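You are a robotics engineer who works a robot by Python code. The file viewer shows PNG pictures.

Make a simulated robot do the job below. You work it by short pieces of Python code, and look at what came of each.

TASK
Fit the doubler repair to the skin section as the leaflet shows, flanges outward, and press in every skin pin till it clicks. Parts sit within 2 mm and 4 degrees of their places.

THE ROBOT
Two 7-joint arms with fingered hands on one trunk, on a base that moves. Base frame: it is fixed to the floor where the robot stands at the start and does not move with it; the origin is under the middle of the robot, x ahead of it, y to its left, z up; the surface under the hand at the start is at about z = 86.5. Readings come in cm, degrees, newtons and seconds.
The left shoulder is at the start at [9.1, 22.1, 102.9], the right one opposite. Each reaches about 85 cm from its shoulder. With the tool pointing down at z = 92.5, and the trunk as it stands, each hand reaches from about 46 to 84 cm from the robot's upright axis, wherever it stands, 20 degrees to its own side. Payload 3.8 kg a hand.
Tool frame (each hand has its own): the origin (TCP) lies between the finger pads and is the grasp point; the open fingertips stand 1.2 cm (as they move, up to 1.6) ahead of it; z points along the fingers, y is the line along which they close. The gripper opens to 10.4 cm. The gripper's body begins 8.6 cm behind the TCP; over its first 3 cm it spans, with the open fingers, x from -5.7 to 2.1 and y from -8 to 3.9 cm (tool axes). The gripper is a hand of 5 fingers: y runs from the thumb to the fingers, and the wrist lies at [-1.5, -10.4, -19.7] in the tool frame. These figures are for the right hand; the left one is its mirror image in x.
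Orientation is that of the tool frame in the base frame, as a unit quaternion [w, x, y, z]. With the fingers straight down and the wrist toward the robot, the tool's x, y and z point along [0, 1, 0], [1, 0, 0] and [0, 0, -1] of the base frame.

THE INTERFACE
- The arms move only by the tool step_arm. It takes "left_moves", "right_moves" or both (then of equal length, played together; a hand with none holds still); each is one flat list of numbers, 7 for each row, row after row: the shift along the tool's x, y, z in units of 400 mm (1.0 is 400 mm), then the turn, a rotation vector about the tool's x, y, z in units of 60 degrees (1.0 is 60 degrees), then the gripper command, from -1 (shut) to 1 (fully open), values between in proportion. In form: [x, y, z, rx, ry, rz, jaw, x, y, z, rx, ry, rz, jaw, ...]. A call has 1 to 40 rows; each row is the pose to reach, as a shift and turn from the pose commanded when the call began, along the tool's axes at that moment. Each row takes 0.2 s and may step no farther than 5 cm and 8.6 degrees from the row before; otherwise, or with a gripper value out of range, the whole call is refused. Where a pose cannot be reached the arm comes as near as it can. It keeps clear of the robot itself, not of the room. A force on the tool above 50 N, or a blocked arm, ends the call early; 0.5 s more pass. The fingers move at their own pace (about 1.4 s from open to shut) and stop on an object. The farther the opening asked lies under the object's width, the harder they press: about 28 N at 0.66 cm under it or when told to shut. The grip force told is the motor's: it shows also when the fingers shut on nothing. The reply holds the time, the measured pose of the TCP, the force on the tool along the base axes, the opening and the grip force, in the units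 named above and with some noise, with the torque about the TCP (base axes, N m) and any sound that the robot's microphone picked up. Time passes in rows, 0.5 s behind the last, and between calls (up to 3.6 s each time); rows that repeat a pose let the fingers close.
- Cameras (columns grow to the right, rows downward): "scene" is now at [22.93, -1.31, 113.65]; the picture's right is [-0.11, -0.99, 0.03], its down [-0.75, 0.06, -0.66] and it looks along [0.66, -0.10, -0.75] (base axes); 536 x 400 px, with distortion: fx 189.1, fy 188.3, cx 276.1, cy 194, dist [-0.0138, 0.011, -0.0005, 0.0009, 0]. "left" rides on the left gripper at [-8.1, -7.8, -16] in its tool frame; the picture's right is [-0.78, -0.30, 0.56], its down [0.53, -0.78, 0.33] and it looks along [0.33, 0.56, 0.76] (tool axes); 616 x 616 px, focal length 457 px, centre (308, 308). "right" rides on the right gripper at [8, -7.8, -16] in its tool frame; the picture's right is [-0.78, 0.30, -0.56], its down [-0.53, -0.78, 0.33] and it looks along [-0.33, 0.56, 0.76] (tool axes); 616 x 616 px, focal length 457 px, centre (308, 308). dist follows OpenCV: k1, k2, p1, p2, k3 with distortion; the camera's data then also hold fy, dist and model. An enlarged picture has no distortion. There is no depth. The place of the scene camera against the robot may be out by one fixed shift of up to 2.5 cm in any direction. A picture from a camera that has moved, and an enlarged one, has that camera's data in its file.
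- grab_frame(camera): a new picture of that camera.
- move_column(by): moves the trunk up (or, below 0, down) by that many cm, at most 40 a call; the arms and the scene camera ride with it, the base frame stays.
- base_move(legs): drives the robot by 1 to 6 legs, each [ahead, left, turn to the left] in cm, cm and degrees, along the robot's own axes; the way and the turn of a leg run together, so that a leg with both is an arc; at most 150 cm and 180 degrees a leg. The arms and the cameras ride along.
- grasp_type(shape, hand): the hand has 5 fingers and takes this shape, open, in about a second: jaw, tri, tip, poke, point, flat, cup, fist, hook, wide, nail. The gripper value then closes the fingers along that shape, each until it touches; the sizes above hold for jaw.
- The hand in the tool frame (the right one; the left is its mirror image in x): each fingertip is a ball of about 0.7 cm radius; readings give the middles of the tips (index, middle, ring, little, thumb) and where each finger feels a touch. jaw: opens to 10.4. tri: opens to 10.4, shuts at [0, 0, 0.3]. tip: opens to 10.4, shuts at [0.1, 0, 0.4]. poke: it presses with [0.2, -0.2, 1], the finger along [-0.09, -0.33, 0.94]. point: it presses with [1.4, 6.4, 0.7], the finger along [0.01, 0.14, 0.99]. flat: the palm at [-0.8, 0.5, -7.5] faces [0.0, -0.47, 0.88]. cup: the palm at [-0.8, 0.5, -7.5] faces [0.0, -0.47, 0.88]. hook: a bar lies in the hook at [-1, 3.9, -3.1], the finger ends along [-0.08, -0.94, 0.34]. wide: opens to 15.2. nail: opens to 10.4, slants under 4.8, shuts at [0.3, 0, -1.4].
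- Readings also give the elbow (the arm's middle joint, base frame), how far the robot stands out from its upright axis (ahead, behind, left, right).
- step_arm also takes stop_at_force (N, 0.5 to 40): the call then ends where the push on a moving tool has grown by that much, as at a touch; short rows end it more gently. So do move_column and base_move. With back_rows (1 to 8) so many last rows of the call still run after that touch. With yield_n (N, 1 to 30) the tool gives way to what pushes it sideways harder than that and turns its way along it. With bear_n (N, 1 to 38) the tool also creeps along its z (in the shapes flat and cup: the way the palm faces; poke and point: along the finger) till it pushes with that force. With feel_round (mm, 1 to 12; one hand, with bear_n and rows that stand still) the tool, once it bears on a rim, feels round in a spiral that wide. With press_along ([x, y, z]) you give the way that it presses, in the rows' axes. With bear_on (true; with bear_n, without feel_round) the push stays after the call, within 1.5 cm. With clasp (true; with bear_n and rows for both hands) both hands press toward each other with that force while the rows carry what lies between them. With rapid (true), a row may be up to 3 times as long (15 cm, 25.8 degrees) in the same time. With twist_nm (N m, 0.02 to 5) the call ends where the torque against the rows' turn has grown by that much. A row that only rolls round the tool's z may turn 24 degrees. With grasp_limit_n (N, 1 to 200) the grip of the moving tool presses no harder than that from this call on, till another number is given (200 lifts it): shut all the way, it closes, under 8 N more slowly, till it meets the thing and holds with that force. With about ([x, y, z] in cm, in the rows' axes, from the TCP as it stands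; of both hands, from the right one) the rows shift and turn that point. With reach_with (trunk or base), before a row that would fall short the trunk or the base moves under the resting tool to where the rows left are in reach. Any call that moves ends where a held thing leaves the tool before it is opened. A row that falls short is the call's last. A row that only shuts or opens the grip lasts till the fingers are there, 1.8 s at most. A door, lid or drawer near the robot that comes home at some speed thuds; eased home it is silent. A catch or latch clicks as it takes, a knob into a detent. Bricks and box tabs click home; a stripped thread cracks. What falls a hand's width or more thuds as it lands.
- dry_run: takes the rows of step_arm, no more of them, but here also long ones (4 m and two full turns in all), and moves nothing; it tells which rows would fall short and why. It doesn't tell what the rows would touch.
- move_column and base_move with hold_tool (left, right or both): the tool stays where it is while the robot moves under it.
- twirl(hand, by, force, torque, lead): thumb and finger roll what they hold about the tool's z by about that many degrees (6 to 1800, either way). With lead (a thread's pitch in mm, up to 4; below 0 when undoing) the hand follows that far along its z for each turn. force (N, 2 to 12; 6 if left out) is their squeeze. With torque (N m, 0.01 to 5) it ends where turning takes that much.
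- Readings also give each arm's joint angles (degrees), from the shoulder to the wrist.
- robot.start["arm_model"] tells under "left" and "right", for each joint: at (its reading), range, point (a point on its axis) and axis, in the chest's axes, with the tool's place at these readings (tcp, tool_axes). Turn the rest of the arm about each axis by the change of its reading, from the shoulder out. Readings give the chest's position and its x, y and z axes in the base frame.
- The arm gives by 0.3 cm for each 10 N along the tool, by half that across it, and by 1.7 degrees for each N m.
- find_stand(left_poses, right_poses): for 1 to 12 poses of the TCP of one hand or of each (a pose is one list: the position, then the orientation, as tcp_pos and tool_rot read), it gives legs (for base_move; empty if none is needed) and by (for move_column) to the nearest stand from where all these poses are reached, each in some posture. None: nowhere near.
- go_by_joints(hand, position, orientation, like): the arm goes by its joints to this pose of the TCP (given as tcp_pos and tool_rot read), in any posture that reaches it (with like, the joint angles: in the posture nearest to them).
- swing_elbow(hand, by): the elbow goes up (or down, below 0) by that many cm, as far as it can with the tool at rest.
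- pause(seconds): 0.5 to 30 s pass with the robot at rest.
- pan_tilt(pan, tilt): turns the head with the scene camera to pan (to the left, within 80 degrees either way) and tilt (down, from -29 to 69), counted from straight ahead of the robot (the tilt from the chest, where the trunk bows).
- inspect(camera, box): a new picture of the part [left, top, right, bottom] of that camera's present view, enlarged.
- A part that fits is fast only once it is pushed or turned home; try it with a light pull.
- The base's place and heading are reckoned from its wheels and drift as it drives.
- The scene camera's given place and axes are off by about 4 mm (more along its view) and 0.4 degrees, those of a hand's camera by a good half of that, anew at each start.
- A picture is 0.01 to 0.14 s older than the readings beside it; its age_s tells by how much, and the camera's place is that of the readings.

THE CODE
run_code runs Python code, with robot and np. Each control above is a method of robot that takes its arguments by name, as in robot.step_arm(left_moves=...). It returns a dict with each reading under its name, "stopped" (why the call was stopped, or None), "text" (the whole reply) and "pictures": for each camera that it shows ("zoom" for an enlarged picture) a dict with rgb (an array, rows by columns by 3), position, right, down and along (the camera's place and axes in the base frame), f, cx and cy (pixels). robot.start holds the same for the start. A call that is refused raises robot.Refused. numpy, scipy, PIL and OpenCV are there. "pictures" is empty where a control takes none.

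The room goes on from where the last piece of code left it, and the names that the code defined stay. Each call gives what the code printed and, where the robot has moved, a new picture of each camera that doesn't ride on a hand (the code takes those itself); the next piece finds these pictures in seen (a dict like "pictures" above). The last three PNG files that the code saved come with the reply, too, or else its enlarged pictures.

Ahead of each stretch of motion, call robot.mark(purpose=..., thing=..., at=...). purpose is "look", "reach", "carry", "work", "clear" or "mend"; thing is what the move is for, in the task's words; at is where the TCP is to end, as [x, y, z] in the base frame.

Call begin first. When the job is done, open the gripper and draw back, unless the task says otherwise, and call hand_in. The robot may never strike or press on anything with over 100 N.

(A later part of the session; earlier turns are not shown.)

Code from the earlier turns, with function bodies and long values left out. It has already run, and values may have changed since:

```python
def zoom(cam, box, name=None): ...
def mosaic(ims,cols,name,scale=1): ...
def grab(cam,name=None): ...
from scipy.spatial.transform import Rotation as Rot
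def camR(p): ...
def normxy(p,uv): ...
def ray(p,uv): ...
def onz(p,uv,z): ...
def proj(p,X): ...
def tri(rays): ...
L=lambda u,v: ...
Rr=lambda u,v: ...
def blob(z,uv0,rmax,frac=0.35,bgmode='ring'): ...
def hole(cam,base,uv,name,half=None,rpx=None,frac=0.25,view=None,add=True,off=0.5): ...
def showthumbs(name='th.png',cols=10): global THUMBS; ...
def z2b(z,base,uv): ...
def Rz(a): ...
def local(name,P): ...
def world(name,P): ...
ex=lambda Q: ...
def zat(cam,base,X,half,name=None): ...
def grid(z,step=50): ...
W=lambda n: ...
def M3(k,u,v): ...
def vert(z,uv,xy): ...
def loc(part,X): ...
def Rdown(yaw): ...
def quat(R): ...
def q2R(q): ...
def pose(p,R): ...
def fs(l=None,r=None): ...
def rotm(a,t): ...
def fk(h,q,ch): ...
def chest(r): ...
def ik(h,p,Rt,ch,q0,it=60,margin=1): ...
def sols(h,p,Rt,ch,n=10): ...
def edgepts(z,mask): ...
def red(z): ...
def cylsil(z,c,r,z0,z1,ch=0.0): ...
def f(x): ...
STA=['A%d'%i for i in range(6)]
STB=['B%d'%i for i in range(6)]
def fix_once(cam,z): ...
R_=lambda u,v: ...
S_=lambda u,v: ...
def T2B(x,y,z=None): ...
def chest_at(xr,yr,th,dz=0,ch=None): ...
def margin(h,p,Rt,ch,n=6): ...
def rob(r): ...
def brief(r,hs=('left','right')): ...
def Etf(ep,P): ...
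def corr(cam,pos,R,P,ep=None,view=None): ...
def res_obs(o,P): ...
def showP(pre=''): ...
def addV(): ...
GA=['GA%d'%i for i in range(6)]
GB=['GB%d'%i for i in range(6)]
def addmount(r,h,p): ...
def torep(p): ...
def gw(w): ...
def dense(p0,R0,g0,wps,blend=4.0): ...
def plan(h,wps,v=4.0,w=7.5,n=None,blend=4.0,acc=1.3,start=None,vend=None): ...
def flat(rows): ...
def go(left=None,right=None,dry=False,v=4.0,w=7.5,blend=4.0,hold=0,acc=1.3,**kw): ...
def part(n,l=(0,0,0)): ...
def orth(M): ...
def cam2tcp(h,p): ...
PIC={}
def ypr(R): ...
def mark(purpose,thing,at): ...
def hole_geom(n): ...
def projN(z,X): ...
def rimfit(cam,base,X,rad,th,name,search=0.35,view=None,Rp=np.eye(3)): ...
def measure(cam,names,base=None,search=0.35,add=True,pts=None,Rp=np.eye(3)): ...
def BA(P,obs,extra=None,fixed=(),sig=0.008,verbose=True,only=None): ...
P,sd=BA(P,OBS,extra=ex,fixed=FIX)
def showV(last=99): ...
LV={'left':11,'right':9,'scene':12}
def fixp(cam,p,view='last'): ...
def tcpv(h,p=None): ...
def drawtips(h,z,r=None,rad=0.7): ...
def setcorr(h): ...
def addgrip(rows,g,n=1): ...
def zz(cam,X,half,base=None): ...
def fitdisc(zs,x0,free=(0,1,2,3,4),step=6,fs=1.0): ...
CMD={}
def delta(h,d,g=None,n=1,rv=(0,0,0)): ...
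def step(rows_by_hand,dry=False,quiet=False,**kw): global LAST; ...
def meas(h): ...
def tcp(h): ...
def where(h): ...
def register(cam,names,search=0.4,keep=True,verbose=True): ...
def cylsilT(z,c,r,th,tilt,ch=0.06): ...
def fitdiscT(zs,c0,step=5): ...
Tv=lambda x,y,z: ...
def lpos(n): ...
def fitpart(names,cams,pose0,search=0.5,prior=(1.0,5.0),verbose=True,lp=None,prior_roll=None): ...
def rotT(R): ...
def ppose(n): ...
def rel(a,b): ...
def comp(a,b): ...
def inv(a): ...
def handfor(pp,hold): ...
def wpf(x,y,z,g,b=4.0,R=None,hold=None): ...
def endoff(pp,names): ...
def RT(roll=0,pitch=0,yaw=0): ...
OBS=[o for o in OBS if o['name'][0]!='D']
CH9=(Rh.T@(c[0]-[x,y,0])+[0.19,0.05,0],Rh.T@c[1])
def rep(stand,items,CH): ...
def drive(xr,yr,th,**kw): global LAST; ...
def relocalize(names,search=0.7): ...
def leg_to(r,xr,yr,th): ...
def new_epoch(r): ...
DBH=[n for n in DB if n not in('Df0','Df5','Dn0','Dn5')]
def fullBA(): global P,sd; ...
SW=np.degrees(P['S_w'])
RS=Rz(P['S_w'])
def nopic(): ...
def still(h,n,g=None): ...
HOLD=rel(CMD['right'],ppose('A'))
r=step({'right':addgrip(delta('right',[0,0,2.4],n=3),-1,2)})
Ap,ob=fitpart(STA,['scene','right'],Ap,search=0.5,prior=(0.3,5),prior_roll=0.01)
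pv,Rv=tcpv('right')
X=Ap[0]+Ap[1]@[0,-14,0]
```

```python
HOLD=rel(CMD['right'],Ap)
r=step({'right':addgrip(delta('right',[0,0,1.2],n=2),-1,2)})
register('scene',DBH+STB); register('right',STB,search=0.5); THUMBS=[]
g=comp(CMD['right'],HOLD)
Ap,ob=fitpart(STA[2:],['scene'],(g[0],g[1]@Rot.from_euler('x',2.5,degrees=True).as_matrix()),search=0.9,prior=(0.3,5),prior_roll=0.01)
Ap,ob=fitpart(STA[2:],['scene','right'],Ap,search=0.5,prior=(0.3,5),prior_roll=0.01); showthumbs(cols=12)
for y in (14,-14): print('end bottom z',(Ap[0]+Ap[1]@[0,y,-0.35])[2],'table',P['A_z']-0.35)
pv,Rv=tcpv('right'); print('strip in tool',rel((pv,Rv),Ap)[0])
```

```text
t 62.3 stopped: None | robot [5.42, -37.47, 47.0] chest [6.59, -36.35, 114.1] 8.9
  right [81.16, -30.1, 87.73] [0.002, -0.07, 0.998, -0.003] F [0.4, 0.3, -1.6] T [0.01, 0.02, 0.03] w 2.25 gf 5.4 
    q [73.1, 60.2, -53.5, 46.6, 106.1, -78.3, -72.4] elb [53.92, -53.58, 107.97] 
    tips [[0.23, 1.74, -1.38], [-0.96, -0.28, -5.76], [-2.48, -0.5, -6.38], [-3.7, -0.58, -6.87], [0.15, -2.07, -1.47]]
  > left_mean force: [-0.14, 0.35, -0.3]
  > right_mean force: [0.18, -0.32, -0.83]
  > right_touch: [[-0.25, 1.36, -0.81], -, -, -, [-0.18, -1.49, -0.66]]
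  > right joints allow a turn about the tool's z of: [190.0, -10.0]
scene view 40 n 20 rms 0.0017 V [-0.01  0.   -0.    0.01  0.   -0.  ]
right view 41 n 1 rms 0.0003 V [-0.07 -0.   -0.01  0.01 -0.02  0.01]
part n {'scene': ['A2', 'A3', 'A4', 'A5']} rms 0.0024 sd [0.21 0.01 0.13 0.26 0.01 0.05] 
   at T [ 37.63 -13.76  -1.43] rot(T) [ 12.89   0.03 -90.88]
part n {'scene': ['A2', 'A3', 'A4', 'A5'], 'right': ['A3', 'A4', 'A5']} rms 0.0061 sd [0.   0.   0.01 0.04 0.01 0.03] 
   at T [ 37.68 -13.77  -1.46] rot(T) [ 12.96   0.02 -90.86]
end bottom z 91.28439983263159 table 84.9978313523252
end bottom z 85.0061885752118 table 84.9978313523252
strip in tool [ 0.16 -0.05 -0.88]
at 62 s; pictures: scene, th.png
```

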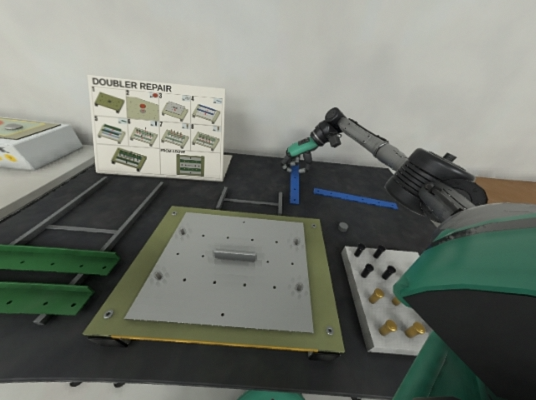

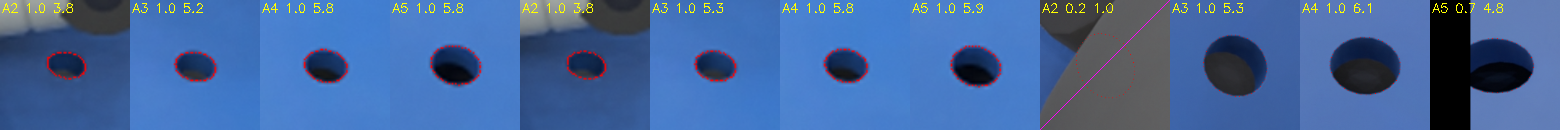

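```python
CMD['right']=(pv,Rv)
mark('mend','blue strip',part('A',(0,-0.9,-1)))
zt=P['A_z']-0.95
r=go(right=[(np.r_[pv[:2],zt],Rv,-1)],v=1.0,quiet=True); print(r['stopped'],r['right_contact_force'])
R=CMD['right'][1]
rows=np.array([np.r_[0,0,0,0,0,0,gw(3.5)],np.r_[0.36/40,0,-0.15/40,0,0,0,gw(3.5)],np.r_[0.72/40,0,-0.03/40,0,0,0,gw(3.5)]])
r=step({'right':rows},quiet=True); print(r['stopped'],r['right_contact_force'],r.get('right_touch'))
register('scene',DBH+STB); register('right',STB,search=0.5); THUMBS=[]
Ap,ob=fitpart(STA[2:],['scene','right'],ppose('A'),search=0.5,prior=(0.3,5),prior_roll=0.01); THUMBS=[]
pv,Rv=tcpv('right'); print('strip in tool',rel((pv,Rv),Ap)[0]); nopic()
```

```text
None [0.7, 0.1, -0.5]
None [-0.5, -0.5, -0.5] None
scene view 42 n 20 rms 0.0017 V [ 0.01  0.   -0.01  0.    0.    0.  ]
right view 43 n 1 rms 0.0005 V [0.03 0.16 0.   0.03 0.03 0.  ]
part n {'scene': ['A2', 'A3', 'A4', 'A5'], 'right': ['A3', 'A4', 'A5']} rms 0.0113 sd [0.   0.   0.01 0.05 0.01 0.03] 
   at T [ 37.55 -13.75  -4.61] rot(T) [ -0.13   0.   -89.82]
strip in tool [-0.46 -0.1  -0.63]
at 65 s; pictures: scene, none.png
```

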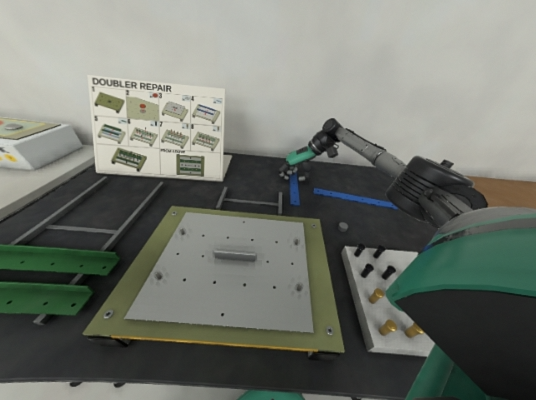

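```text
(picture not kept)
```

```python
CMD['right']=(pv,Rv)
r=step({'right':delta('right',Rv@[0.1,-0.05,0.25],n=1)},quiet=True)
r=step({'right':still('right',4)},bear_n=3,quiet=True); print(r.get('right_touch'),r['right_contact_force'],r['right_tcp_pos'])
r=step({'right':still('right',4,-1)},bear_n=3,grasp_limit_n=6)
mark('carry','blue strip',T2B(5,0,0))
r=step({'right':addgrip(delta('right',[0,0,2.4],n=3),-1,2)})
def stripfit(names,guess,regs,regr,search=0.7,show=True,cams=('scene','right')):
    global THUMBS
    register('scene',regs,verbose=False); register('right',regr,search=0.5,verbose=False); THUMBS=[]
    a,ob=fitpart(names,['scene'],guess,search=search,prior=(0.3,5),prior_roll=0.01,verbose=False); THUMBS=[]
    a,ob=fitpart(names,list(cams),a,search=0.45,prior=(0.3,5),prior_roll=0.01)
    if show: showthumbs(cols=12)
    THUMBS=[]
    return a
Ap=stripfit(STA[2:],(Ap[0]+[0,0,2.1],Ap[1]),DBH+STB,STB,search=1.0)
for y in (14,-14): print('end bottom z',(Ap[0]+Ap[1]@[0,y,-0.35])[2],'table',P['A_z']-0.35)
pv,Rv=tcpv('right'); print('strip in tool',rel((pv,Rv),Ap)[0])
```

```text
[[0.62, 2.0, -0.72], None, None, None, None] [-0.4, -0.4, 3.1] [80.13, -30.02, 84.24]
  (pose re-read; off by [ 0.01 -0.11 -0.04] )
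t 68.5 stopped: None | robot [5.42, -37.47, 47.0] chest [6.54, -36.36, 114.1] 8.9
  right [80.2, -30.25, 84.29] [0.003, -0.074, 0.997, -0.003] F [1.7, -0.1, 3.6] T [0.01, 0.02, 0.05] w 2.33 gf 6.1 
    q [67.6, 60.6, -52.4, 48.5, 107.6, -74.8, -74.0] elb [53.19, -54.27, 106.6] 
    tips [[0.29, 1.81, -1.35], [-0.91, -0.32, -5.41], [-2.52, -0.78, -6.28], [-3.65, -0.81, -6.77], [0.22, -2.02, -1.53]]
  > left_mean force: [0.13, 0.09, 0.18]
  > right_mean force: [0.56, 0.44, 3.18]
  > right_touch: [[0.1, 1.43, -0.87], -, -, -, [0.09, -1.34, -0.89]]
  > right joints allow a turn about the tool's z of: [190.0, -20.0]
t 69.7 stopped: None | robot [5.42, -37.46, 47.0] chest [6.59, -36.35, 114.1] 8.9
  right [80.18, -30.12, 86.56] [0.002, -0.075, 0.997, -0.004] F [0.5, -0.1, -0.6] T [0.01, -0.03, -0.01] w 2.25 gf 6.6 
    q [69.2, 61.7, -51.7, 50.4, 106.6, -76.7, -71.7] elb [53.59, -54.59, 107.25] 
    tips [[0.36, 1.92, -1.29], [-0.89, -0.14, -5.88], [-2.51, -0.52, -6.53], [-3.67, -0.55, -7.08], [0.22, -2.02, -1.53]]
  > left_mean force: [-0.2, -0.36, -0.17]
  > right_mean force: [-0.07, -0.22, -0.71]
  > right_touch: [[-0.09, 1.39, -0.77], -, -, -, [-0.17, -1.41, -0.72]]
  > right joints allow a turn about the tool's z of: [190.0, -20.0]
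part n {'scene': ['A2', 'A3', 'A4', 'A5'], 'right': ['A3', 'A4', 'A5']} rms 0.0067 sd [0.   0.   0.01 0.04 0.01 0.03] 
   at T [ 37.52 -13.72  -2.53] rot(T) [  1.25   0.   -90.08]
end bottom z 87.3810221904188 table 84.9978313523252
end bottom z 86.76951367684464 table 84.9978313523252
strip in tool [-0.62 -0.02 -1.01]
at 70 s; pictures: scene, th.png
```

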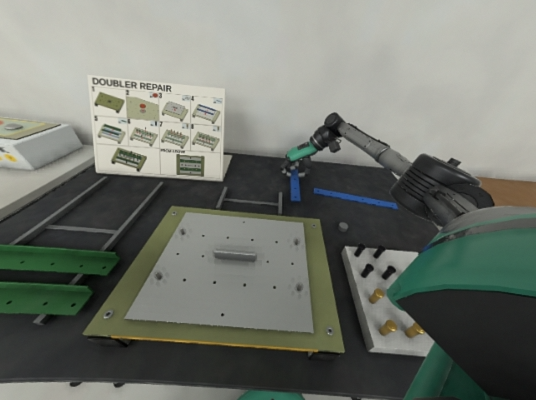

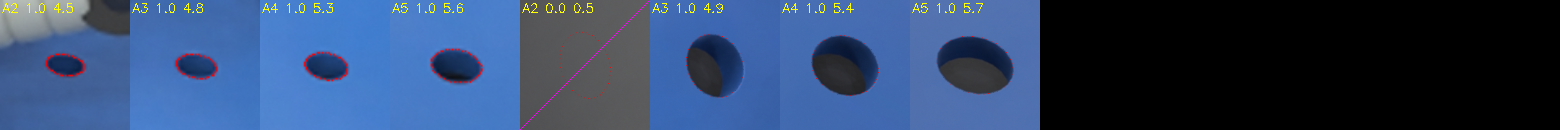

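```python
CMD['right']=(pv,Rv); HOLD=rel(CMD['right'],Ap)
wr=[wpf(35,-13.5,4.0,-1,4.0,R=RT(0,0,-88)),wpf(5,0,5.0,-1,2.0,R=RT()),wpf(5,0,3.1,-1,R=RT())]
go(right=wr,dry=True,v=2.6,w=5,acc=0.6)
mark('carry','blue strip',wr[-1][0])
r=go(right=wr,v=2.6,w=5,acc=0.6,hold=2)
Ap=stripfit(STA,comp(CMD['right'],HOLD),DBH+STB,DBH,search=0.8)
def endoffS(pp,xrow):
    for y in (12.5,-12.5):
        X=loc('S',pp[0]+pp[1]@[0,y,0]); print('  end',(X-[xrow,np.sign(X[1])*12.5,0]).round(2),end='')
    print()
endoffS(Ap,5)
mosaic([PIC['right']['rgb'],zz('scene',T2B(5,0,3),110)['rgb']],2,'m1.png',1.3)
```

```text
dry: every row is in reach
right 
t 75.6 stopped: None | robot [5.42, -37.46, 47.0] chest [6.57, -36.35, 114.11] 8.9
  right [46.49, -22.08, 92.22] [0.005, 0.758, -0.653, 0.01] F [0.0, 0.4, -1.1] T [-0.01, 0.01, 0.01] w 2.24 gf 5.8 
    q [69.4, 53.8, -56.1, 103.6, 113.3, -106.2, -88.3] elb [53.68, -50.92, 105.36] 
    tips [[0.29, 1.83, -1.31], [-0.89, -0.14, -5.88], [-2.51, -0.52, -6.53], [-3.67, -0.55, -7.08], [0.22, -2.02, -1.53]]
  > left_mean force: [-0.39, 0.19, -0.11]
  > right_mean force: [-0.11, 0.28, -0.7]
  > right_touch: [[-0.09, 1.43, -0.76], -, -, -, [-0.07, -1.36, -0.69]]
  > right joints allow a turn about the tool's z of: [110.0, -100.0]
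part n {'scene': ['A0', 'A1', 'A3', 'A4', 'A5'], 'right': ['A3', 'A4', 'A5']} rms 0.0015 sd [0.   0.   0.   0.03 0.01 0.02] 
   at T [5.06 0.07 3.17] rot(T) [-0.35  0.    0.02]
  end [0.05 0.07 3.09]  end [0.06 0.07 3.25]
at 76 s; pictures: scene, th.png, m1.png
```

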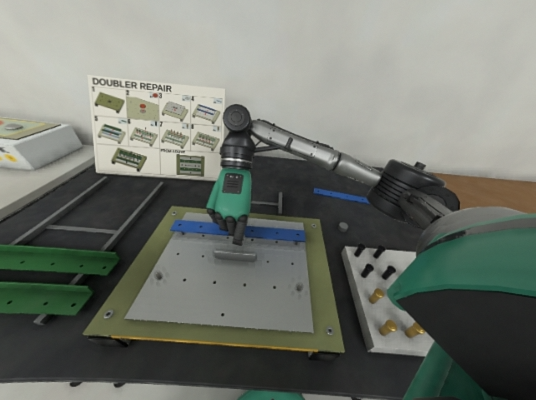

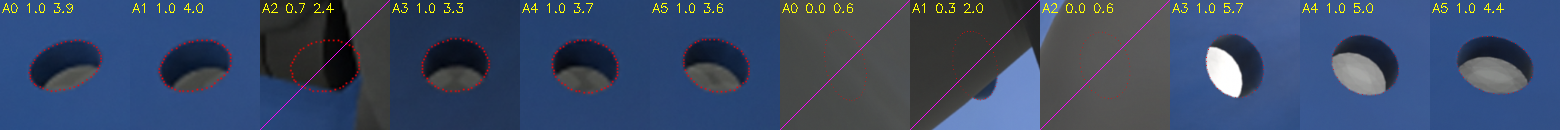

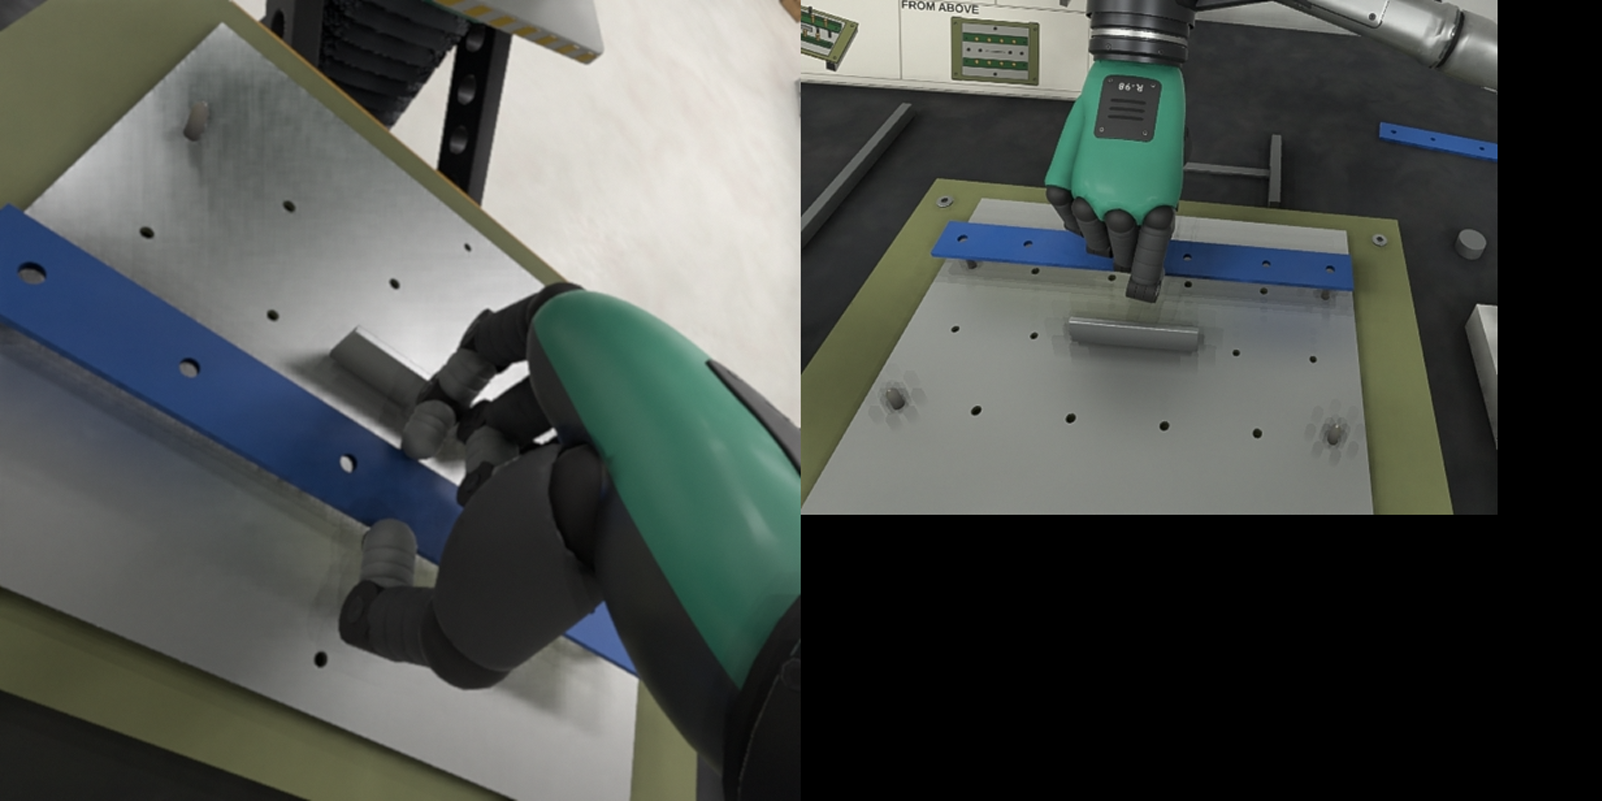

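```python
HOLD=rel(CMD['right'],Ap)
wr=[wpf(5,0,2.5,-1,0,R=RT()),wpf(5,0,1.15,-1,R=RT())]
r=go(right=wr,v=0.35,w=1,hold=1,stop_at_force=3)
Ap=stripfit(STA[1:5],comp(CMD['right'],HOLD),DBH+STB,DBH,search=0.5,show=False); endoffS(Ap,5)
mosaic([zz('scene',T2B(5,y,1.3),14)['rgb'] for y in (12.5,-12.5)]+[zz('right',T2B(2,0,1.5),100)['rgb']],3,'m1.png',0.9)
```

```text
(pose re-read; off by [0.05 0.22 1.2 ] )
t 77.2 stopped: stopped in row 5 (right hand): the force on the tool changed by as much as was asked; the commanded pose now lies on the row's line, as far along as the tool got | robot [5.42, -37.46, 47.0] chest [6.55, -36.35, 114.11] 8.9
  right [46.58, -22.13, 91.35] [0.003, 0.758, -0.652, 0.006] F [-0.9, 0.1, -1.4] T [0.01, 0.0, 0.03] w 2.24 gf 5.8 
    q [68.2, 54.0, -56.2, 103.7, 112.3, -105.1, -89.5] elb [53.07, -51.32, 105.11] 
    tips [[0.31, 1.72, -1.43], [-0.89, -0.14, -5.88], [-2.43, -0.47, -6.5], [-3.67, -0.55, -7.08], [0.36, -1.99, -1.3]]
  > right_touch: [[-0.1, 1.28, -0.79], -, -, -, [0.04, -1.47, -0.68]]
  > right joints allow a turn about the tool's z of: [110.0, -100.0]
  > stopped in row 5 (right hand): the force on the tool changed by as much as was asked; the commanded pose now lies on the row's line, as far along as the tool got
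part n {'scene': ['A1', 'A3', 'A4'], 'right': ['A3', 'A4']} rms 0.0030 sd [0.   0.   0.01 0.06 0.01 0.04] 
   at T [5.14 0.05 2.19] rot(T) [ 0.28  0.11 -0.12]
  end [0.16 0.05 2.25]  end [0.11 0.05 2.13]
at 77 s; pictures: scene, m1.png
```

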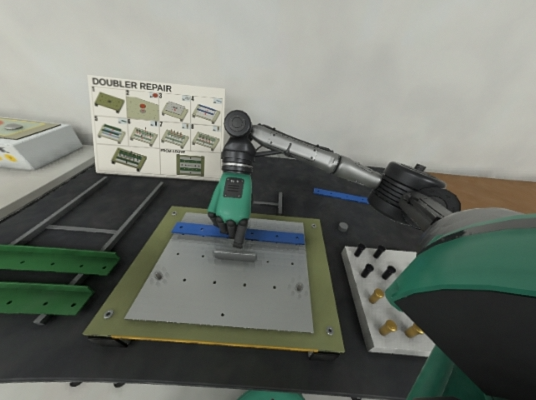

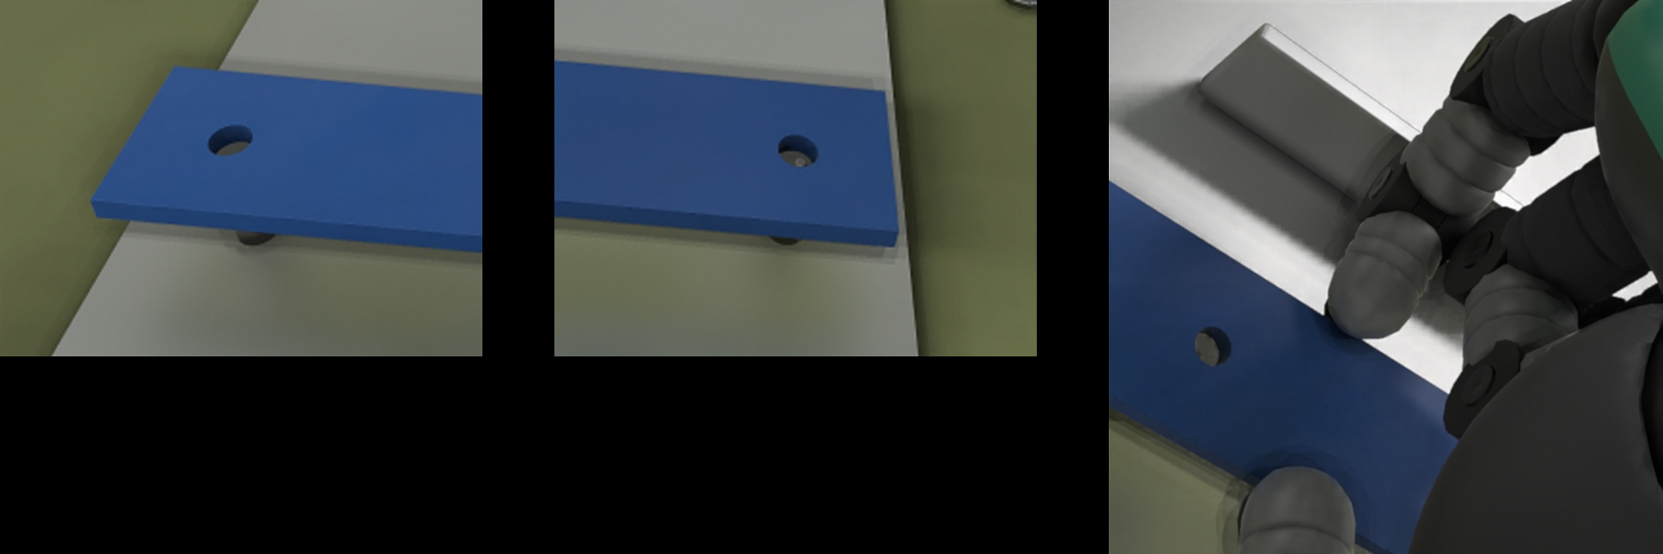

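```python
HOLD=rel(CMD['right'],Ap)
wr=[wpf(5,0,2.1,-1,0,R=RT()),wpf(5,0,1.15,-1,R=RT())]
r=go(right=wr,v=0.25,w=1,hold=1,stop_at_force=4)
Ap=stripfit(STA[1:5],comp(CMD['right'],HOLD),DBH+STB,DBH,search=0.5,show=False); endoffS(Ap,5)
mosaic([zz('scene',T2B(5,y,1.3),14)['rgb'] for y in (12.5,-12.5)]+[zz('right',T2B(2,0,1.5),100)['rgb']],3,'m1.png',0.9)
```

```text
t 78.6 stopped: None | robot [5.42, -37.46, 47.0] chest [6.56, -36.34, 114.11] 8.9
  right [46.48, -22.2, 90.28] [0.003, 0.758, -0.652, 0.006] F [-1.2, 0.2, 0.0] T [0.0, -0.03, -0.01] w 2.24 gf 6.4 
    q [67.1, 54.3, -56.5, 103.9, 111.4, -104.2, -90.2] elb [53.29, -51.47, 104.67] 
    tips [[0.31, 1.72, -1.43], [-0.89, -0.14, -5.88], [-2.43, -0.47, -6.5], [-3.67, -0.55, -7.08], [0.13, -2.03, -1.37]]
  > right_touch: [[-0.12, 1.25, -0.72], -, -, -, [-0.08, -1.46, -0.67]]
  > right joints allow a turn about the tool's z of: [110.0, -100.0]
part n {'scene': ['A1', 'A3', 'A4'], 'right': ['A3', 'A4']} rms 0.0017 sd [0.   0.   0.01 0.06 0.01 0.05] 
   at T [ 5.02 -0.02  1.28] rot(T) [ 2.28 -0.    0.  ]
  end [ 0.02 -0.03  1.78]  end [ 0.02 -0.01  0.79]
at 79 s; pictures: scene, m1.png
```

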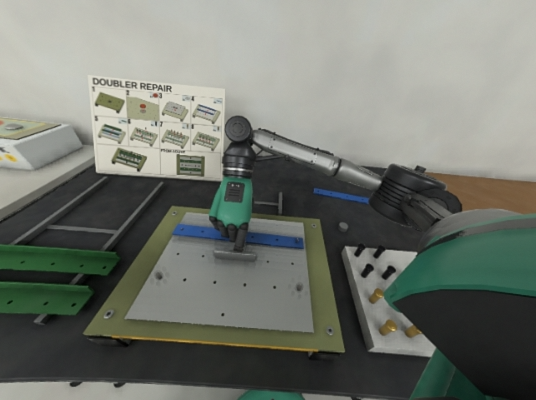

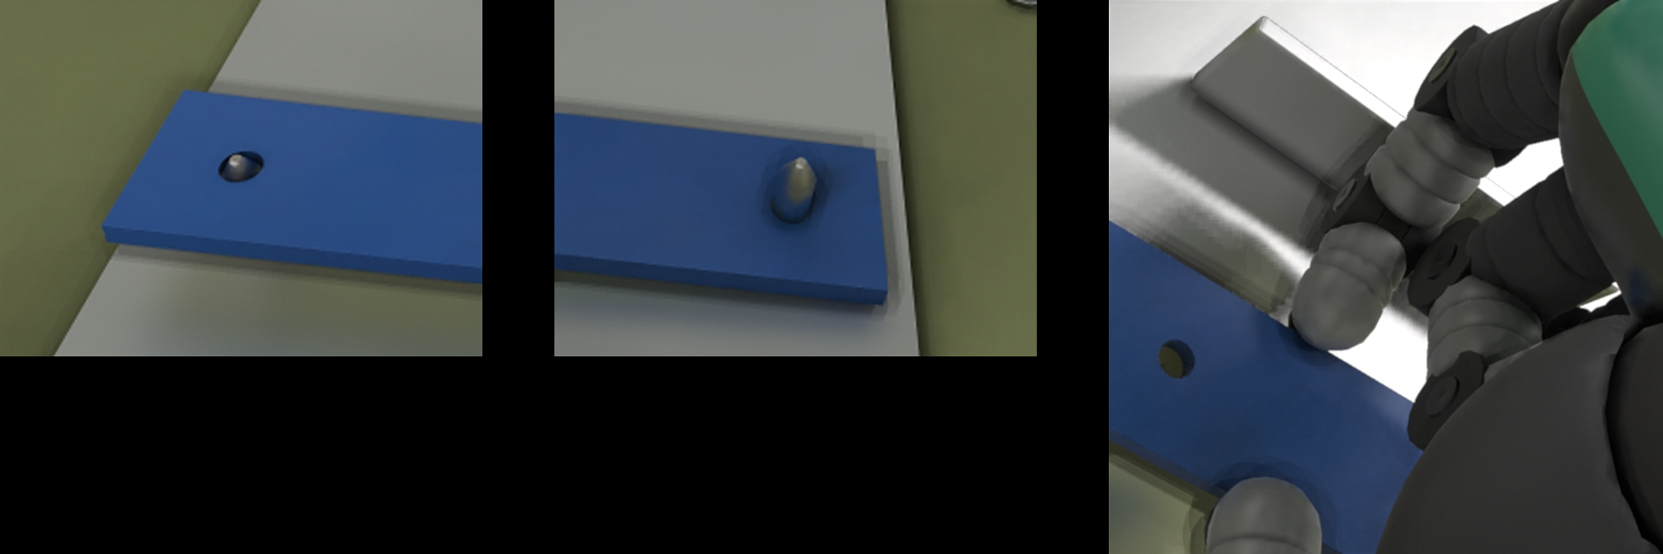

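```python
r=step({'right':addgrip(delta('right',Tv(-0.05,0,-0.3),n=2),gw(2.9),1)})
mark('clear','blue strip',T2B(5,0,4))
r=go(right=[(CMD['right'][0]+Tv(0.0,0,3.0),CMD['right'][1],gw(3.0))],v=1.5,quiet=True)
Ap=stripfit(STA[1:5],(T2B(5,0,0.7),RS),DBH+STB,DBH,search=0.5,show=False); endoffS(Ap,5)
mosaic([zz('scene',T2B(5,y,1.3),14)['rgb'] for y in (12.5,-12.5)],3,'m1.png',0.9)
```

```text
t 80.1 stopped: None | robot [5.42, -37.46, 47.0] chest [6.6, -36.34, 114.11] 8.9
  right [46.54, -22.13, 90.02] [0.004, 0.757, -0.653, 0.005] F [3.8, 0.8, 1.8] T [-0.02, 0.15, -0.02] w 2.84 gf 0.0 
    q [66.7, 54.3, -56.6, 103.4, 111.2, -104.1, -90.7] elb [53.36, -51.37, 104.66] 
    tips [[0.34, 2.04, -1.33], [-0.89, -0.14, -5.88], [-2.43, -0.47, -6.5], [-3.67, -0.55, -7.08], [0.15, -2.3, -1.47]]
  > right_touch: [[0.19, 4.85, -2.57], -, -, -, -]
  > right joints allow a turn about the tool's z of: [110.0, -100.0]
part n {'scene': ['A1', 'A3', 'A4'], 'right': ['A2', 'A3', 'A4']} rms 0.0038 sd [0.   0.   0.   0.05 0.01 0.03] 
   at T [ 5.02 -0.02  0.7 ] rot(T) [-0.02  0.   -0.02]
  end [ 0.02 -0.02  0.69]  end [ 0.02 -0.02  0.7 ]
at 81 s; pictures: scene, m1.png
```

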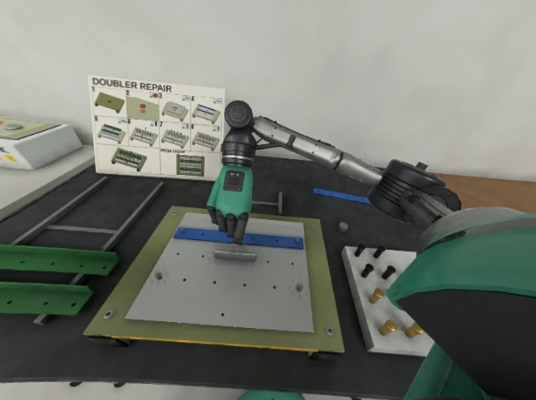

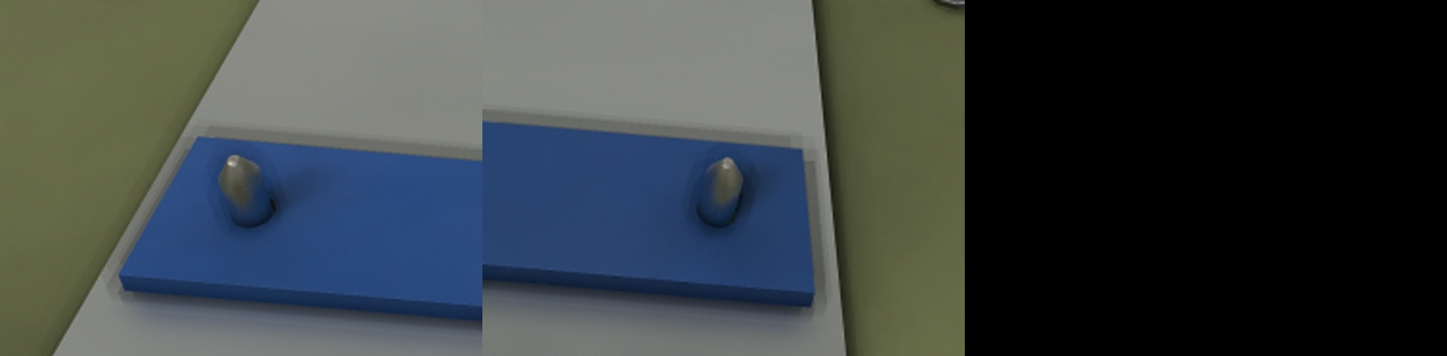

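```python
def setpart(n,pp,prefixes):
    global OBS
    OBS=[o for o in OBS if o['name'] not in prefixes]
    P.update({n+'_x':pp[0][0],n+'_y':pp[0][1],n+'_z':pp[0][2],n+'_w':P['S_w']+np.radians(rotT(pp[1])[2])})
ZTAB=P['A_z']-0.4
setpart('A',Ap,STA)
ex=lambda Q:[(Q['tz']-2)/1]
CMD['right']=tcpv('right')
RB=Rdown(np.degrees(P['B_w']))
p,R=CMD['right']
tb=part('B',(0,0,1.5))-RB@[-0.6,0,0]
wr=[(p+Tv(2,-2,3),Rdown(SW+170),gw(3.2),3),(T2B(18,-20,5.5),Rdown(SW+80),gw(3.7),8),(tb+[0,0,5],RB,gw(3.7),3),(tb,RB,gw(3.7))]
print(len(plan('right',wr,w=8)))
go(right=wr,dry=True,w=8)
```

```text
29
dry: right hand would fall short: row 25, 26, 27, 28, 29 (row 25: joint 6, 7 at its end (1 is at the shoulder); short by 0.8 cm and 165.0 degrees; another posture of the arm reaches the last pose; with reach_with the robot looks for a place from which the rows are in reach)
right
at 81 s; pictures: scene
```

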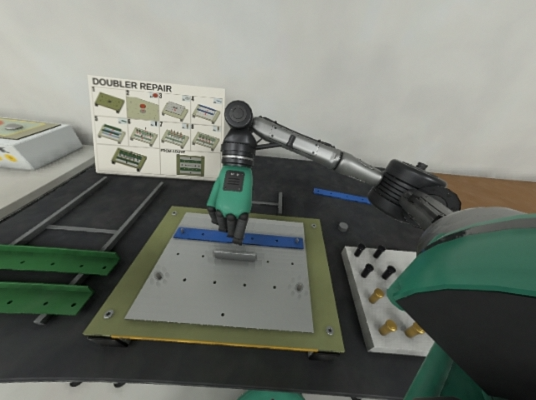

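```python
_plan=plan
def plan(h,wps,*a,**k):
    rows=_plan(h,wps,*a,**k); prev=np.zeros(3)
    for r in rows:
        v=r[3:6]*60; n=np.linalg.norm(v)
        if n>90:
            v2=v*(n-360)/n
            if np.linalg.norm(v2-prev)<np.linalg.norm(v-prev): v=v2
        r[3:6]=v/60; prev=v
    return rows
r=go(right=wr,dry=True,w=8)
if r['text'].startswith('every row'):
    mark('reach','second blue strip',part('B',(0,0,-1)))
    r=go(right=wr,w=8,hold=1)
    register('right',STB); register('scene',DBH+STA[1:5]+STB); THUMBS=[]
    pv,Rv=tcpv('right'); print('B in tool',rel((pv,Rv),ppose('B'))[0],ypr(Rv),np.degrees(P['B_w']-P['S_w']))
    mosaic([drawtips('right',zat('right',PIC['right'],pv+[0,0,1],200)),drawtips('right',zat('scene',PIC['scene'],pv+[0,0,1],32))],2,'m1.png',1.0)
```

```text
dry: every row is in reach
right 
t 87.6 stopped: None | robot [5.42, -37.46, 47.0] chest [6.69, -36.31, 114.08] 8.9
  right [76.28, -51.39, 87.32] [0.004, 0.708, 0.707, 0.001] F [0.4, -0.3, -0.1] T [-0.01, 0.01, 0.04] w 3.69 gf 0.0 
    q [5.4, 130.6, -45.0, 109.1, 62.0, -19.3, 92.5] elb [44.78, -62.36, 130.71] 
    tips [[0.19, 2.61, -1.32], [-0.94, -0.32, -4.68], [-2.54, -0.77, -5.6], [-3.54, -0.75, -6.22], [0.12, -2.63, -1.43]]
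  > right joints allow a turn about the tool's z of: [160.0, -360.0]
right view 54 n 5 rms 0.0008 V [-0.13  0.15  0.15  0.02 -0.   -0.1 ]
scene view 55 n 20 rms 0.0028 V [-0.    0.03 -0.02  0.01  0.01  0.01]
B in tool [-0.79  0.01  1.96] (-8.87, array([ 0.38, -0.23])) -9.186547361620681
at 88 s; pictures: scene, m1.png
```

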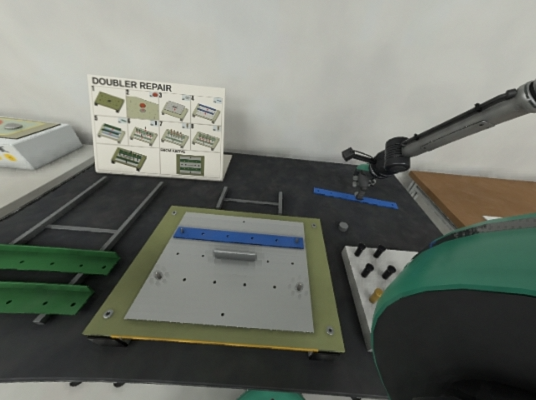

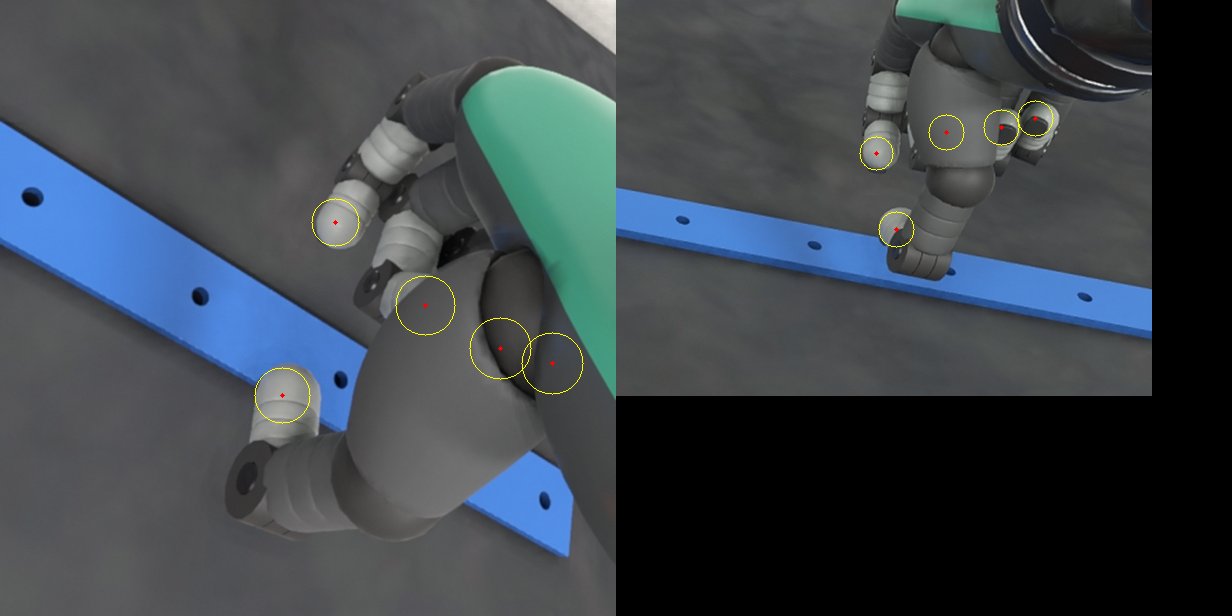

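```python
CMD['right']=(pv,Rv)
r=go(right=[(part('B',(0,0,-0.65))-RB@[-0.6,0,0],RB,gw(3.7))],v=1.3,quiet=True); print(r['stopped'],r['right_contact_force'],r.get('right_touch'))
for i in range(3):
    r=step({'right':still('right',4)},bear_n=3,quiet=True); print(r.get('right_touch'),r['right_contact_force'],r['right_tcp_pos'])
    if r.get('right_touch') and r['right_contact_force'][2]>1.2: break
register('right',STB); THUMBS=[]; pv,Rv=tcpv('right'); d=rel((pv,Rv),ppose('B'))[0]; print('B in tool',d,ypr(Rv))
if -0.85<d[0]<-0.4 and abs(d[1])<0.3:
    r=step({'right':still('right',4,-1)},bear_n=3,grasp_limit_n=6)
    mark('carry','second blue strip',T2B(-5,0,0))
    r=step({'right':addgrip(delta('right',[0,0,2.4],n=3),-1,2)})
    Bp=stripfit(STB,(part('B')+[0,0,2.1],Rz(P['B_w'])),DBH+STA[1:5],[],search=1.0,cams=('scene',))
    for y in (14,-14): print('end bottom z',(Bp[0]+Bp[1]@[0,y,-0.4])[2],'table',ZTAB)
```

```text
None [-0.6, 0.2, 0.6] None
[[0.52, 2.19, -0.65], None, None, None, None] [1.5, -0.1, 3.1] [76.3, -51.66, 84.27]
right view 56 n 3 rms 0.001 V [-0.02  0.12  0.15  0.02 -0.02  0.03]
B in tool [-0.47 -0.08 -1.07] (-9.35, array([0.17, 0.14]))
  (pose re-read; off by [-0.04 -0.02 -0.03] )
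t 91.6 stopped: None | robot [5.41, -37.47, 47.0] chest [6.65, -36.3, 114.08] 8.9
  right [76.26, -51.68, 84.24] [-0.001, 0.71, 0.704, 0.0] F [-0.6, -0.3, 3.2] T [0.06, -0.04, 0.02] w 2.35 gf 6.1 
    q [6.0, 124.2, -45.3, 107.1, 56.0, -21.9, 94.8] elb [45.81, -63.92, 127.82] 
    tips [[0.33, 1.86, -1.41], [-0.9, -0.32, -5.4], [-2.53, -0.69, -6.17], [-3.58, -0.72, -6.75], [0.19, -1.98, -1.57]]
  > left_mean force: [0.09, -0.22, 0.08]
  > right_mean force: [0.62, -0.57, 3.7]
  > right_touch: [[0.18, 1.48, -0.94], -, -, -, [0.09, -1.47, -0.86]]
  > right joints allow a turn about the tool's z of: [150.0, -140.0]
t 92.7 stopped: None | robot [5.42, -37.46, 47.0] chest [6.71, -36.29, 114.08] 8.9
  right [76.39, -51.59, 86.74] [-0.001, 0.71, 0.704, 0.0] F [1.2, 0.3, -0.8] T [0.02, 0.0, 0.0] w 2.33 gf 6.4 
    q [5.3, 129.3, -45.0, 108.2, 62.8, -19.5, 91.5] elb [44.76, -62.6, 130.12] 
    tips [[0.33, 1.86, -1.41], [-0.91, -0.25, -5.78], [-2.62, -0.51, -6.55], [-3.7, -0.58, -7.0], [0.32, -2.07, -1.48]]
  > left_mean force: [0.2, -0.11, -0.01]
  > right_mean force: [-0.08, -0.28, -0.4]
  > right_touch: [[-0.08, 1.47, -0.76], -, -, -, [-0.13, -1.4, -0.75]]
  > right joints allow a turn about the tool's z of: [160.0, -150.0]
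part n {'scene': ['B0', 'B1', 'B2', 'B3', 'B4', 'B5']} rms 0.0027 sd [0.04 0.01 0.03 0.08 0.01 0.12] 
   at T [ 29.85 -34.5   -2.4 ] rot(T) [-1.71 -0.01 -9.62]
end bottom z 86.73339935349588 table 84.9478313523252
end bottom z 87.56691306347672 table 84.9478313523252
at 93 s; pictures: scene, th.png
```

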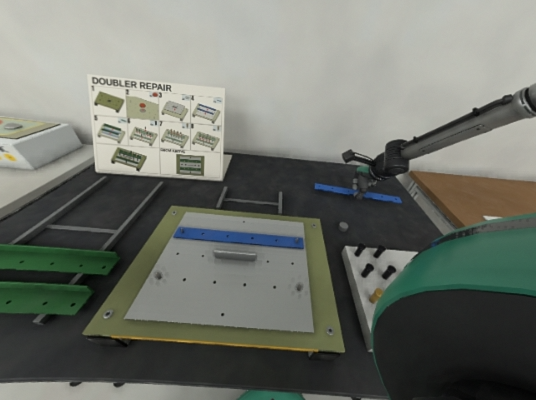

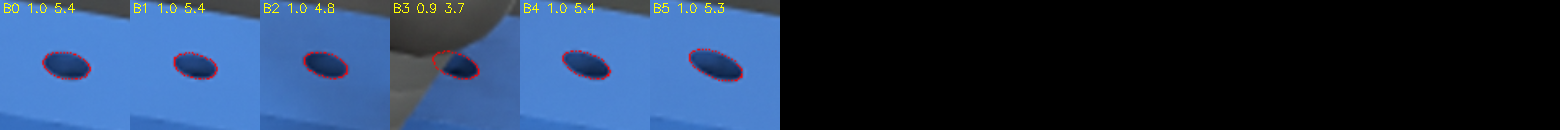

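```python
for st in [(-53,11,0),(-56,8,0),(-54,6,5)]:
    rep(st,[('near strip','right',(-5,0,1),0),('GA','left',(0,38.5,-1.8),0),('GB','left',(-6.7,38.5,-1.8),-180),('GB up','left',(-6.7,38.5,5),-180),('far','left',(7.3,0,3),0),('near','left',(-7.3,0,3),0),('pin','right',(5,-31.5,1),90),('pin','right',(-10,-40.5,1),90),('fc','right',(10,0,3),90),('m1','right',(0,11.5,3),90),('f1','right',(5,8.1,4),90),('nc','right',(-10,0,3),90)],CH9)
```

```text
stand (-53, 11, 0)
   near strip right 0 (15, [81, 51, -76, 125, 45, -85, 72], [19.0, -58.0, 108.0])
   GA left 0 (25, [82, 72, -81, 115, 55, -60, 51], [-4.0, 32.0, 111.0])
   GB left -180 (15, [119, 38, -132, 78, 131, -99, -153], [10.0, 23.0, 120.0])
   GB up left -180 (8, [130, 36, -138, 79, 138, -104, -154], [9.0, 22.0, 124.0])
   far left 0 (15, [95, 1, -85, 68, 50, -79, 70], [18.0, 5.0, 111.0])
   near left 0 (25, [104, 8, -95, 102, 57, -88, 96], [18.0, 9.0, 116.0])
   pin right 90 None
   pin right 90 (25, [-41, 109, 27, 63, -33, 88, 66], [10.0, -66.0, 118.0])
   fc right 90 (25, [90, 23, -70, 47, 107, -82, -69], [25.0, -45.0, 110.0])
   m1 right 90 (25, [86, 28, -73, 82, 101, -70, -41], [24.0, -48.0, 108.0])
   f1 right 90 (25, [88, 25, -71, 67, 104, -75, -52], [24.0, -46.0, 109.0])
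   nc right 90 (25, [83, 59, -73, 113, 107, -67, -41], [16.0, -61.0, 109.0])
stand (-56, 8, 0)
   near strip right 0 (25, [84, 43, -79, 117, 45, -84, 72], [18.0, -58.0, 108.0])
   GA left 0 (25, [81, 71, -79, 107, 58, -58, 44], [-5.0, 28.0, 110.0])
   GB left -180 (8, [114, 37, -128, 66, 127, -105, -160], [8.0, 19.0, 118.0])
   GB up left -180 (8, [127, 33, -139, 67, 137, -107, -162], [8.0, 18.0, 123.0])
   far left 0 (25, [95, 3, -86, 65, 52, -75, 65], [16.0, 3.0, 112.0])
   near left 0 (25, [102, 14, -94, 102, 55, -86, 91], [15.0, 8.0, 115.0])
   pin right 90 None
   pin right 90 (25, [116, 72, -120, 62, 137, -90, -105], [8.0, -69.0, 115.0])
   fc right 90 (8, [96, 2, -67, 11, 104, -86, -83], [22.0, -38.0, 113.0])
   m1 right 90 (25, [88, 19, -73, 69, 101, -71, -45], [22.0, -46.0, 109.0])
   f1 right 90 (25, [91, 14, -72, 51, 104, -77, -57], [22.0, -44.0, 110.0])
   nc right 90 (25, [84, 50, -73, 105, 105, -68, -40], [16.0, -61.0, 109.0])
stand (-54, 6, 5)
   near strip right 0 (15, [82, 47, -77, 124, 44, -89, 78], [22.0, -59.0, 108.0])
   GA left 0 (25, [81, 67, -77, 106, 59, -58, 40], [-6.0, 27.0, 110.0])
   GB left -180 (8, [114, 32, -129, 65, 128, -104, -162], [8.0, 18.0, 119.0])
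   GB up left -180 (8, [126, 29, -139, 67, -43, 107, 15], [8.0, 16.0, 124.0])
   far left 0 (15, [94, 1, -85, 68, 51, -76, 65], [16.0, 3.0, 111.0])
   near left 0 (25, [101, 12, -93, 105, 55, -86, 90], [15.0, 8.0, 114.0])
   pin right 90 (25, [98, 55, -94, 45, 130, -90, -97], [21.0, -62.0, 113.0])
   pin right 90 (25, [-41, 92, 44, 77, 129, -89, -99], [8.0, -72.0, 114.0])
   fc right 90 (25, [89, 25, -69, 51, 106, -79, -64], [26.0, -48.0, 110.0])
   m1 right 90 (25, [86, 27, -73, 81, 99, -68, -37], [26.0, -49.0, 108.0])
   f1 right 90 (25, [88, 25, -71, 67, 102, -73, -48], [26.0, -48.0, 109.0])
   nc right 90 (25, [83, 58, -73, 114, 103, -65, -34], [20.0, -63.0, 109.0])
at 93 s; pictures: none, as the robot has not moved
```

```python
CMD['right']=meas('right'); HOLD=rel(CMD['right'],Bp)
OBS=[o for o in OBS if o['name'] not in STB]
wr=[wpf(29.8,-34,4,-1,3.0,R=RT(0,0,-9)),wpf(28,-15,6.5,-1,R=RT(0,0,20))]
r=go(right=wr,dry=True,v=2.6,w=5,acc=0.6)
if r['text'].startswith('every row'):
    r=go(right=wr,v=2.6,w=5,acc=0.6)
    if not r['stopped']:
        r=drive(-52.5,12,0)
        r=robot.pan_tilt(pan=0,tilt=32); LAST=r; brief(r,['right'])
        relocalize(DBH+STA[1:5]+GA+GB); THUMBS=[]
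        Bp=stripfit(STB,comp(CMD['right'],HOLD),DBH+STA[1:5]+GA+GB,[],search=1.0,cams=('scene',))
```

```text
dry: every row is in reach
right 
t 96.1 stopped: None | robot [5.42, -37.47, 47.0] chest [6.61, -36.32, 114.02] 8.9
  right [71.27, -32.6, 95.53] [-0.014, 0.508, 0.861, 0.005] F [-0.1, 0.8, -0.4] T [0.05, 0.01, 0.05] w 2.32 gf 6.1 
    q [8.4, 124.8, -17.9, 113.9, 87.6, -32.2, 51.6] elb [45.4, -63.07, 129.43] 
    tips [[0.33, 1.86, -1.41], [-0.91, -0.25, -5.78], [-2.62, -0.51, -6.55], [-3.7, -0.58, -7.0], [0.32, -2.07, -1.48]]
  > right_touch: [[-0.16, 1.43, -0.8], -, -, -, [-0.11, -1.39, -0.85]]
  > right joints allow a turn about the tool's z of: [160.0, -120.0]
t 98.5 stopped: None | robot [-12.23, -18.56, 8.3] chest [-10.65, -18.51, 114.07] 8.9
  > right_touch: [[-0.13, 1.36, -0.81], -, -, -, [-0.05, -1.35, -0.77]]
t 99.9 stopped: None | robot [-12.23, -18.57, 8.4] chest [-10.65, -18.4, 114.05] 8.9
  right [42.23, -56.0, 95.46] [-0.011, 0.765, 0.644, 0.01] F [0.3, 0.0, -0.7] T [0.01, 0.01, 0.0] w 2.3 gf 6.2 
    q [8.4, 124.8, -17.9, 113.9, 87.6, -32.1, 51.6] elb [2.95, -63.31, 129.35] 
    tips [[0.27, 1.78, -1.38], [-0.91, -0.25, -5.78], [-2.62, -0.51, -6.55], [-3.7, -0.58, -7.0], [0.16, -2.05, -1.4]]
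  > right_touch: [[-0.15, 1.33, -0.8], -, -, -, [-0.14, -1.42, -0.65]]
reloc n 26 rms 0.0043 [np.float64(0.08), np.float64(0.29), np.float64(-0.18)]
part n {'scene': ['B0', 'B1', 'B2', 'B4']} rms 0.0010 sd [0.06 0.06 0.04 0.09 0.01 0.13] 
   at T [ -4.44 -33.53   6.47] rot(T) [ -1.62   0.16 -17.35]
at 100 s; pictures: scene, th.png
```

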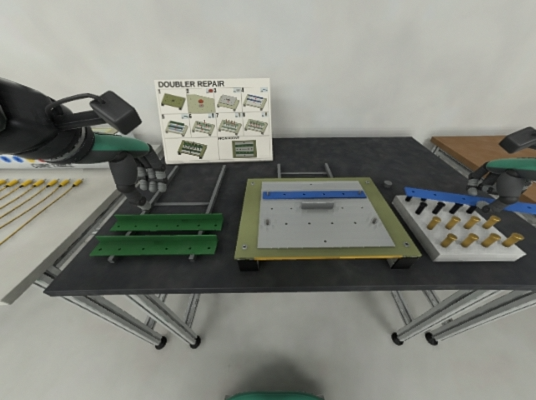

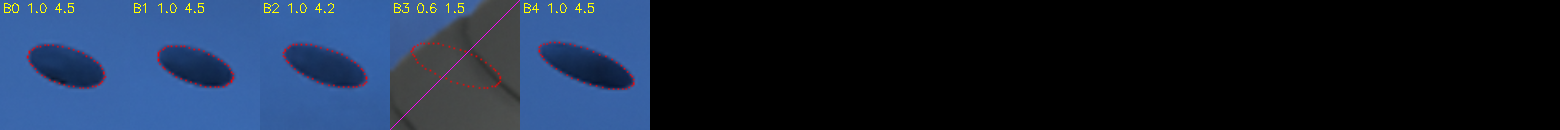

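```python
HOLD=rel(CMD['right'],Bp)
wr=[wpf(-5,0,5.0,-1,2.0,R=RT(0.4,0,0)),wpf(-5,0,3.0,-1,R=RT(0.4,0,0))]
r=go(right=wr,dry=True,v=2.8,w=5,acc=0.6)
if r['text'].startswith('every row'):
    mark('carry','second blue strip',wr[-1][0])
    r=go(right=wr,v=2.8,w=5,acc=0.6,hold=2)
    Bp=stripfit(STB,comp(CMD['right'],HOLD),DBH+STA[1:5]+GA+GB,DBH+STA[1:5],search=0.8); endoffS(Bp,-5)
    mosaic([PIC['right']['rgb'],zz('scene',T2B(-5,0,3),90)['rgb']],2,'m1.png',1.1)
```

```text
dry: every row is in reach
right 
t 104.0 stopped: None | robot [-12.23, -18.57, 8.4] chest [-10.47, -18.34, 114.0] 9.0
  right [36.13, -22.61, 92.0] [-0.026, 0.659, 0.751, 0.018] F [0.1, 1.1, -0.9] T [0.0, -0.03, 0.02] w 2.18 gf 6.0 
    q [-41.1, 137.9, 45.5, 128.0, 62.4, -53.8, 96.4] elb [18.13, -54.63, 126.65] 
    tips [[0.2, 1.7, -1.27], [-0.91, -0.25, -5.78], [-2.62, -0.51, -6.55], [-3.7, -0.58, -7.0], [0.16, -2.05, -1.4]]
  > left_mean force: [0.22, -0.12, -0.04]
  > right_mean force: [-0.28, 0.13, -0.41]
  > right_touch: [[-0.11, 1.37, -0.88], -, -, -, [-0.2, -1.43, -0.72]]
  > right joints allow a turn about the tool's z of: [50.0, -40.0]
part n {'scene': ['B0', 'B1', 'B2', 'B4', 'B5'], 'right': ['B0', 'B1', 'B2']} rms 0.0029 sd [0.   0.   0.01 0.04 0.01 0.03] 
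   at T [-5.07  0.1   2.92] rot(T) [ 0.7  -0.01  0.62]
  end [-0.21  0.1   3.07]  end [0.06 0.1  2.76]
at 104 s; pictures: scene, th.png, m1.png
```

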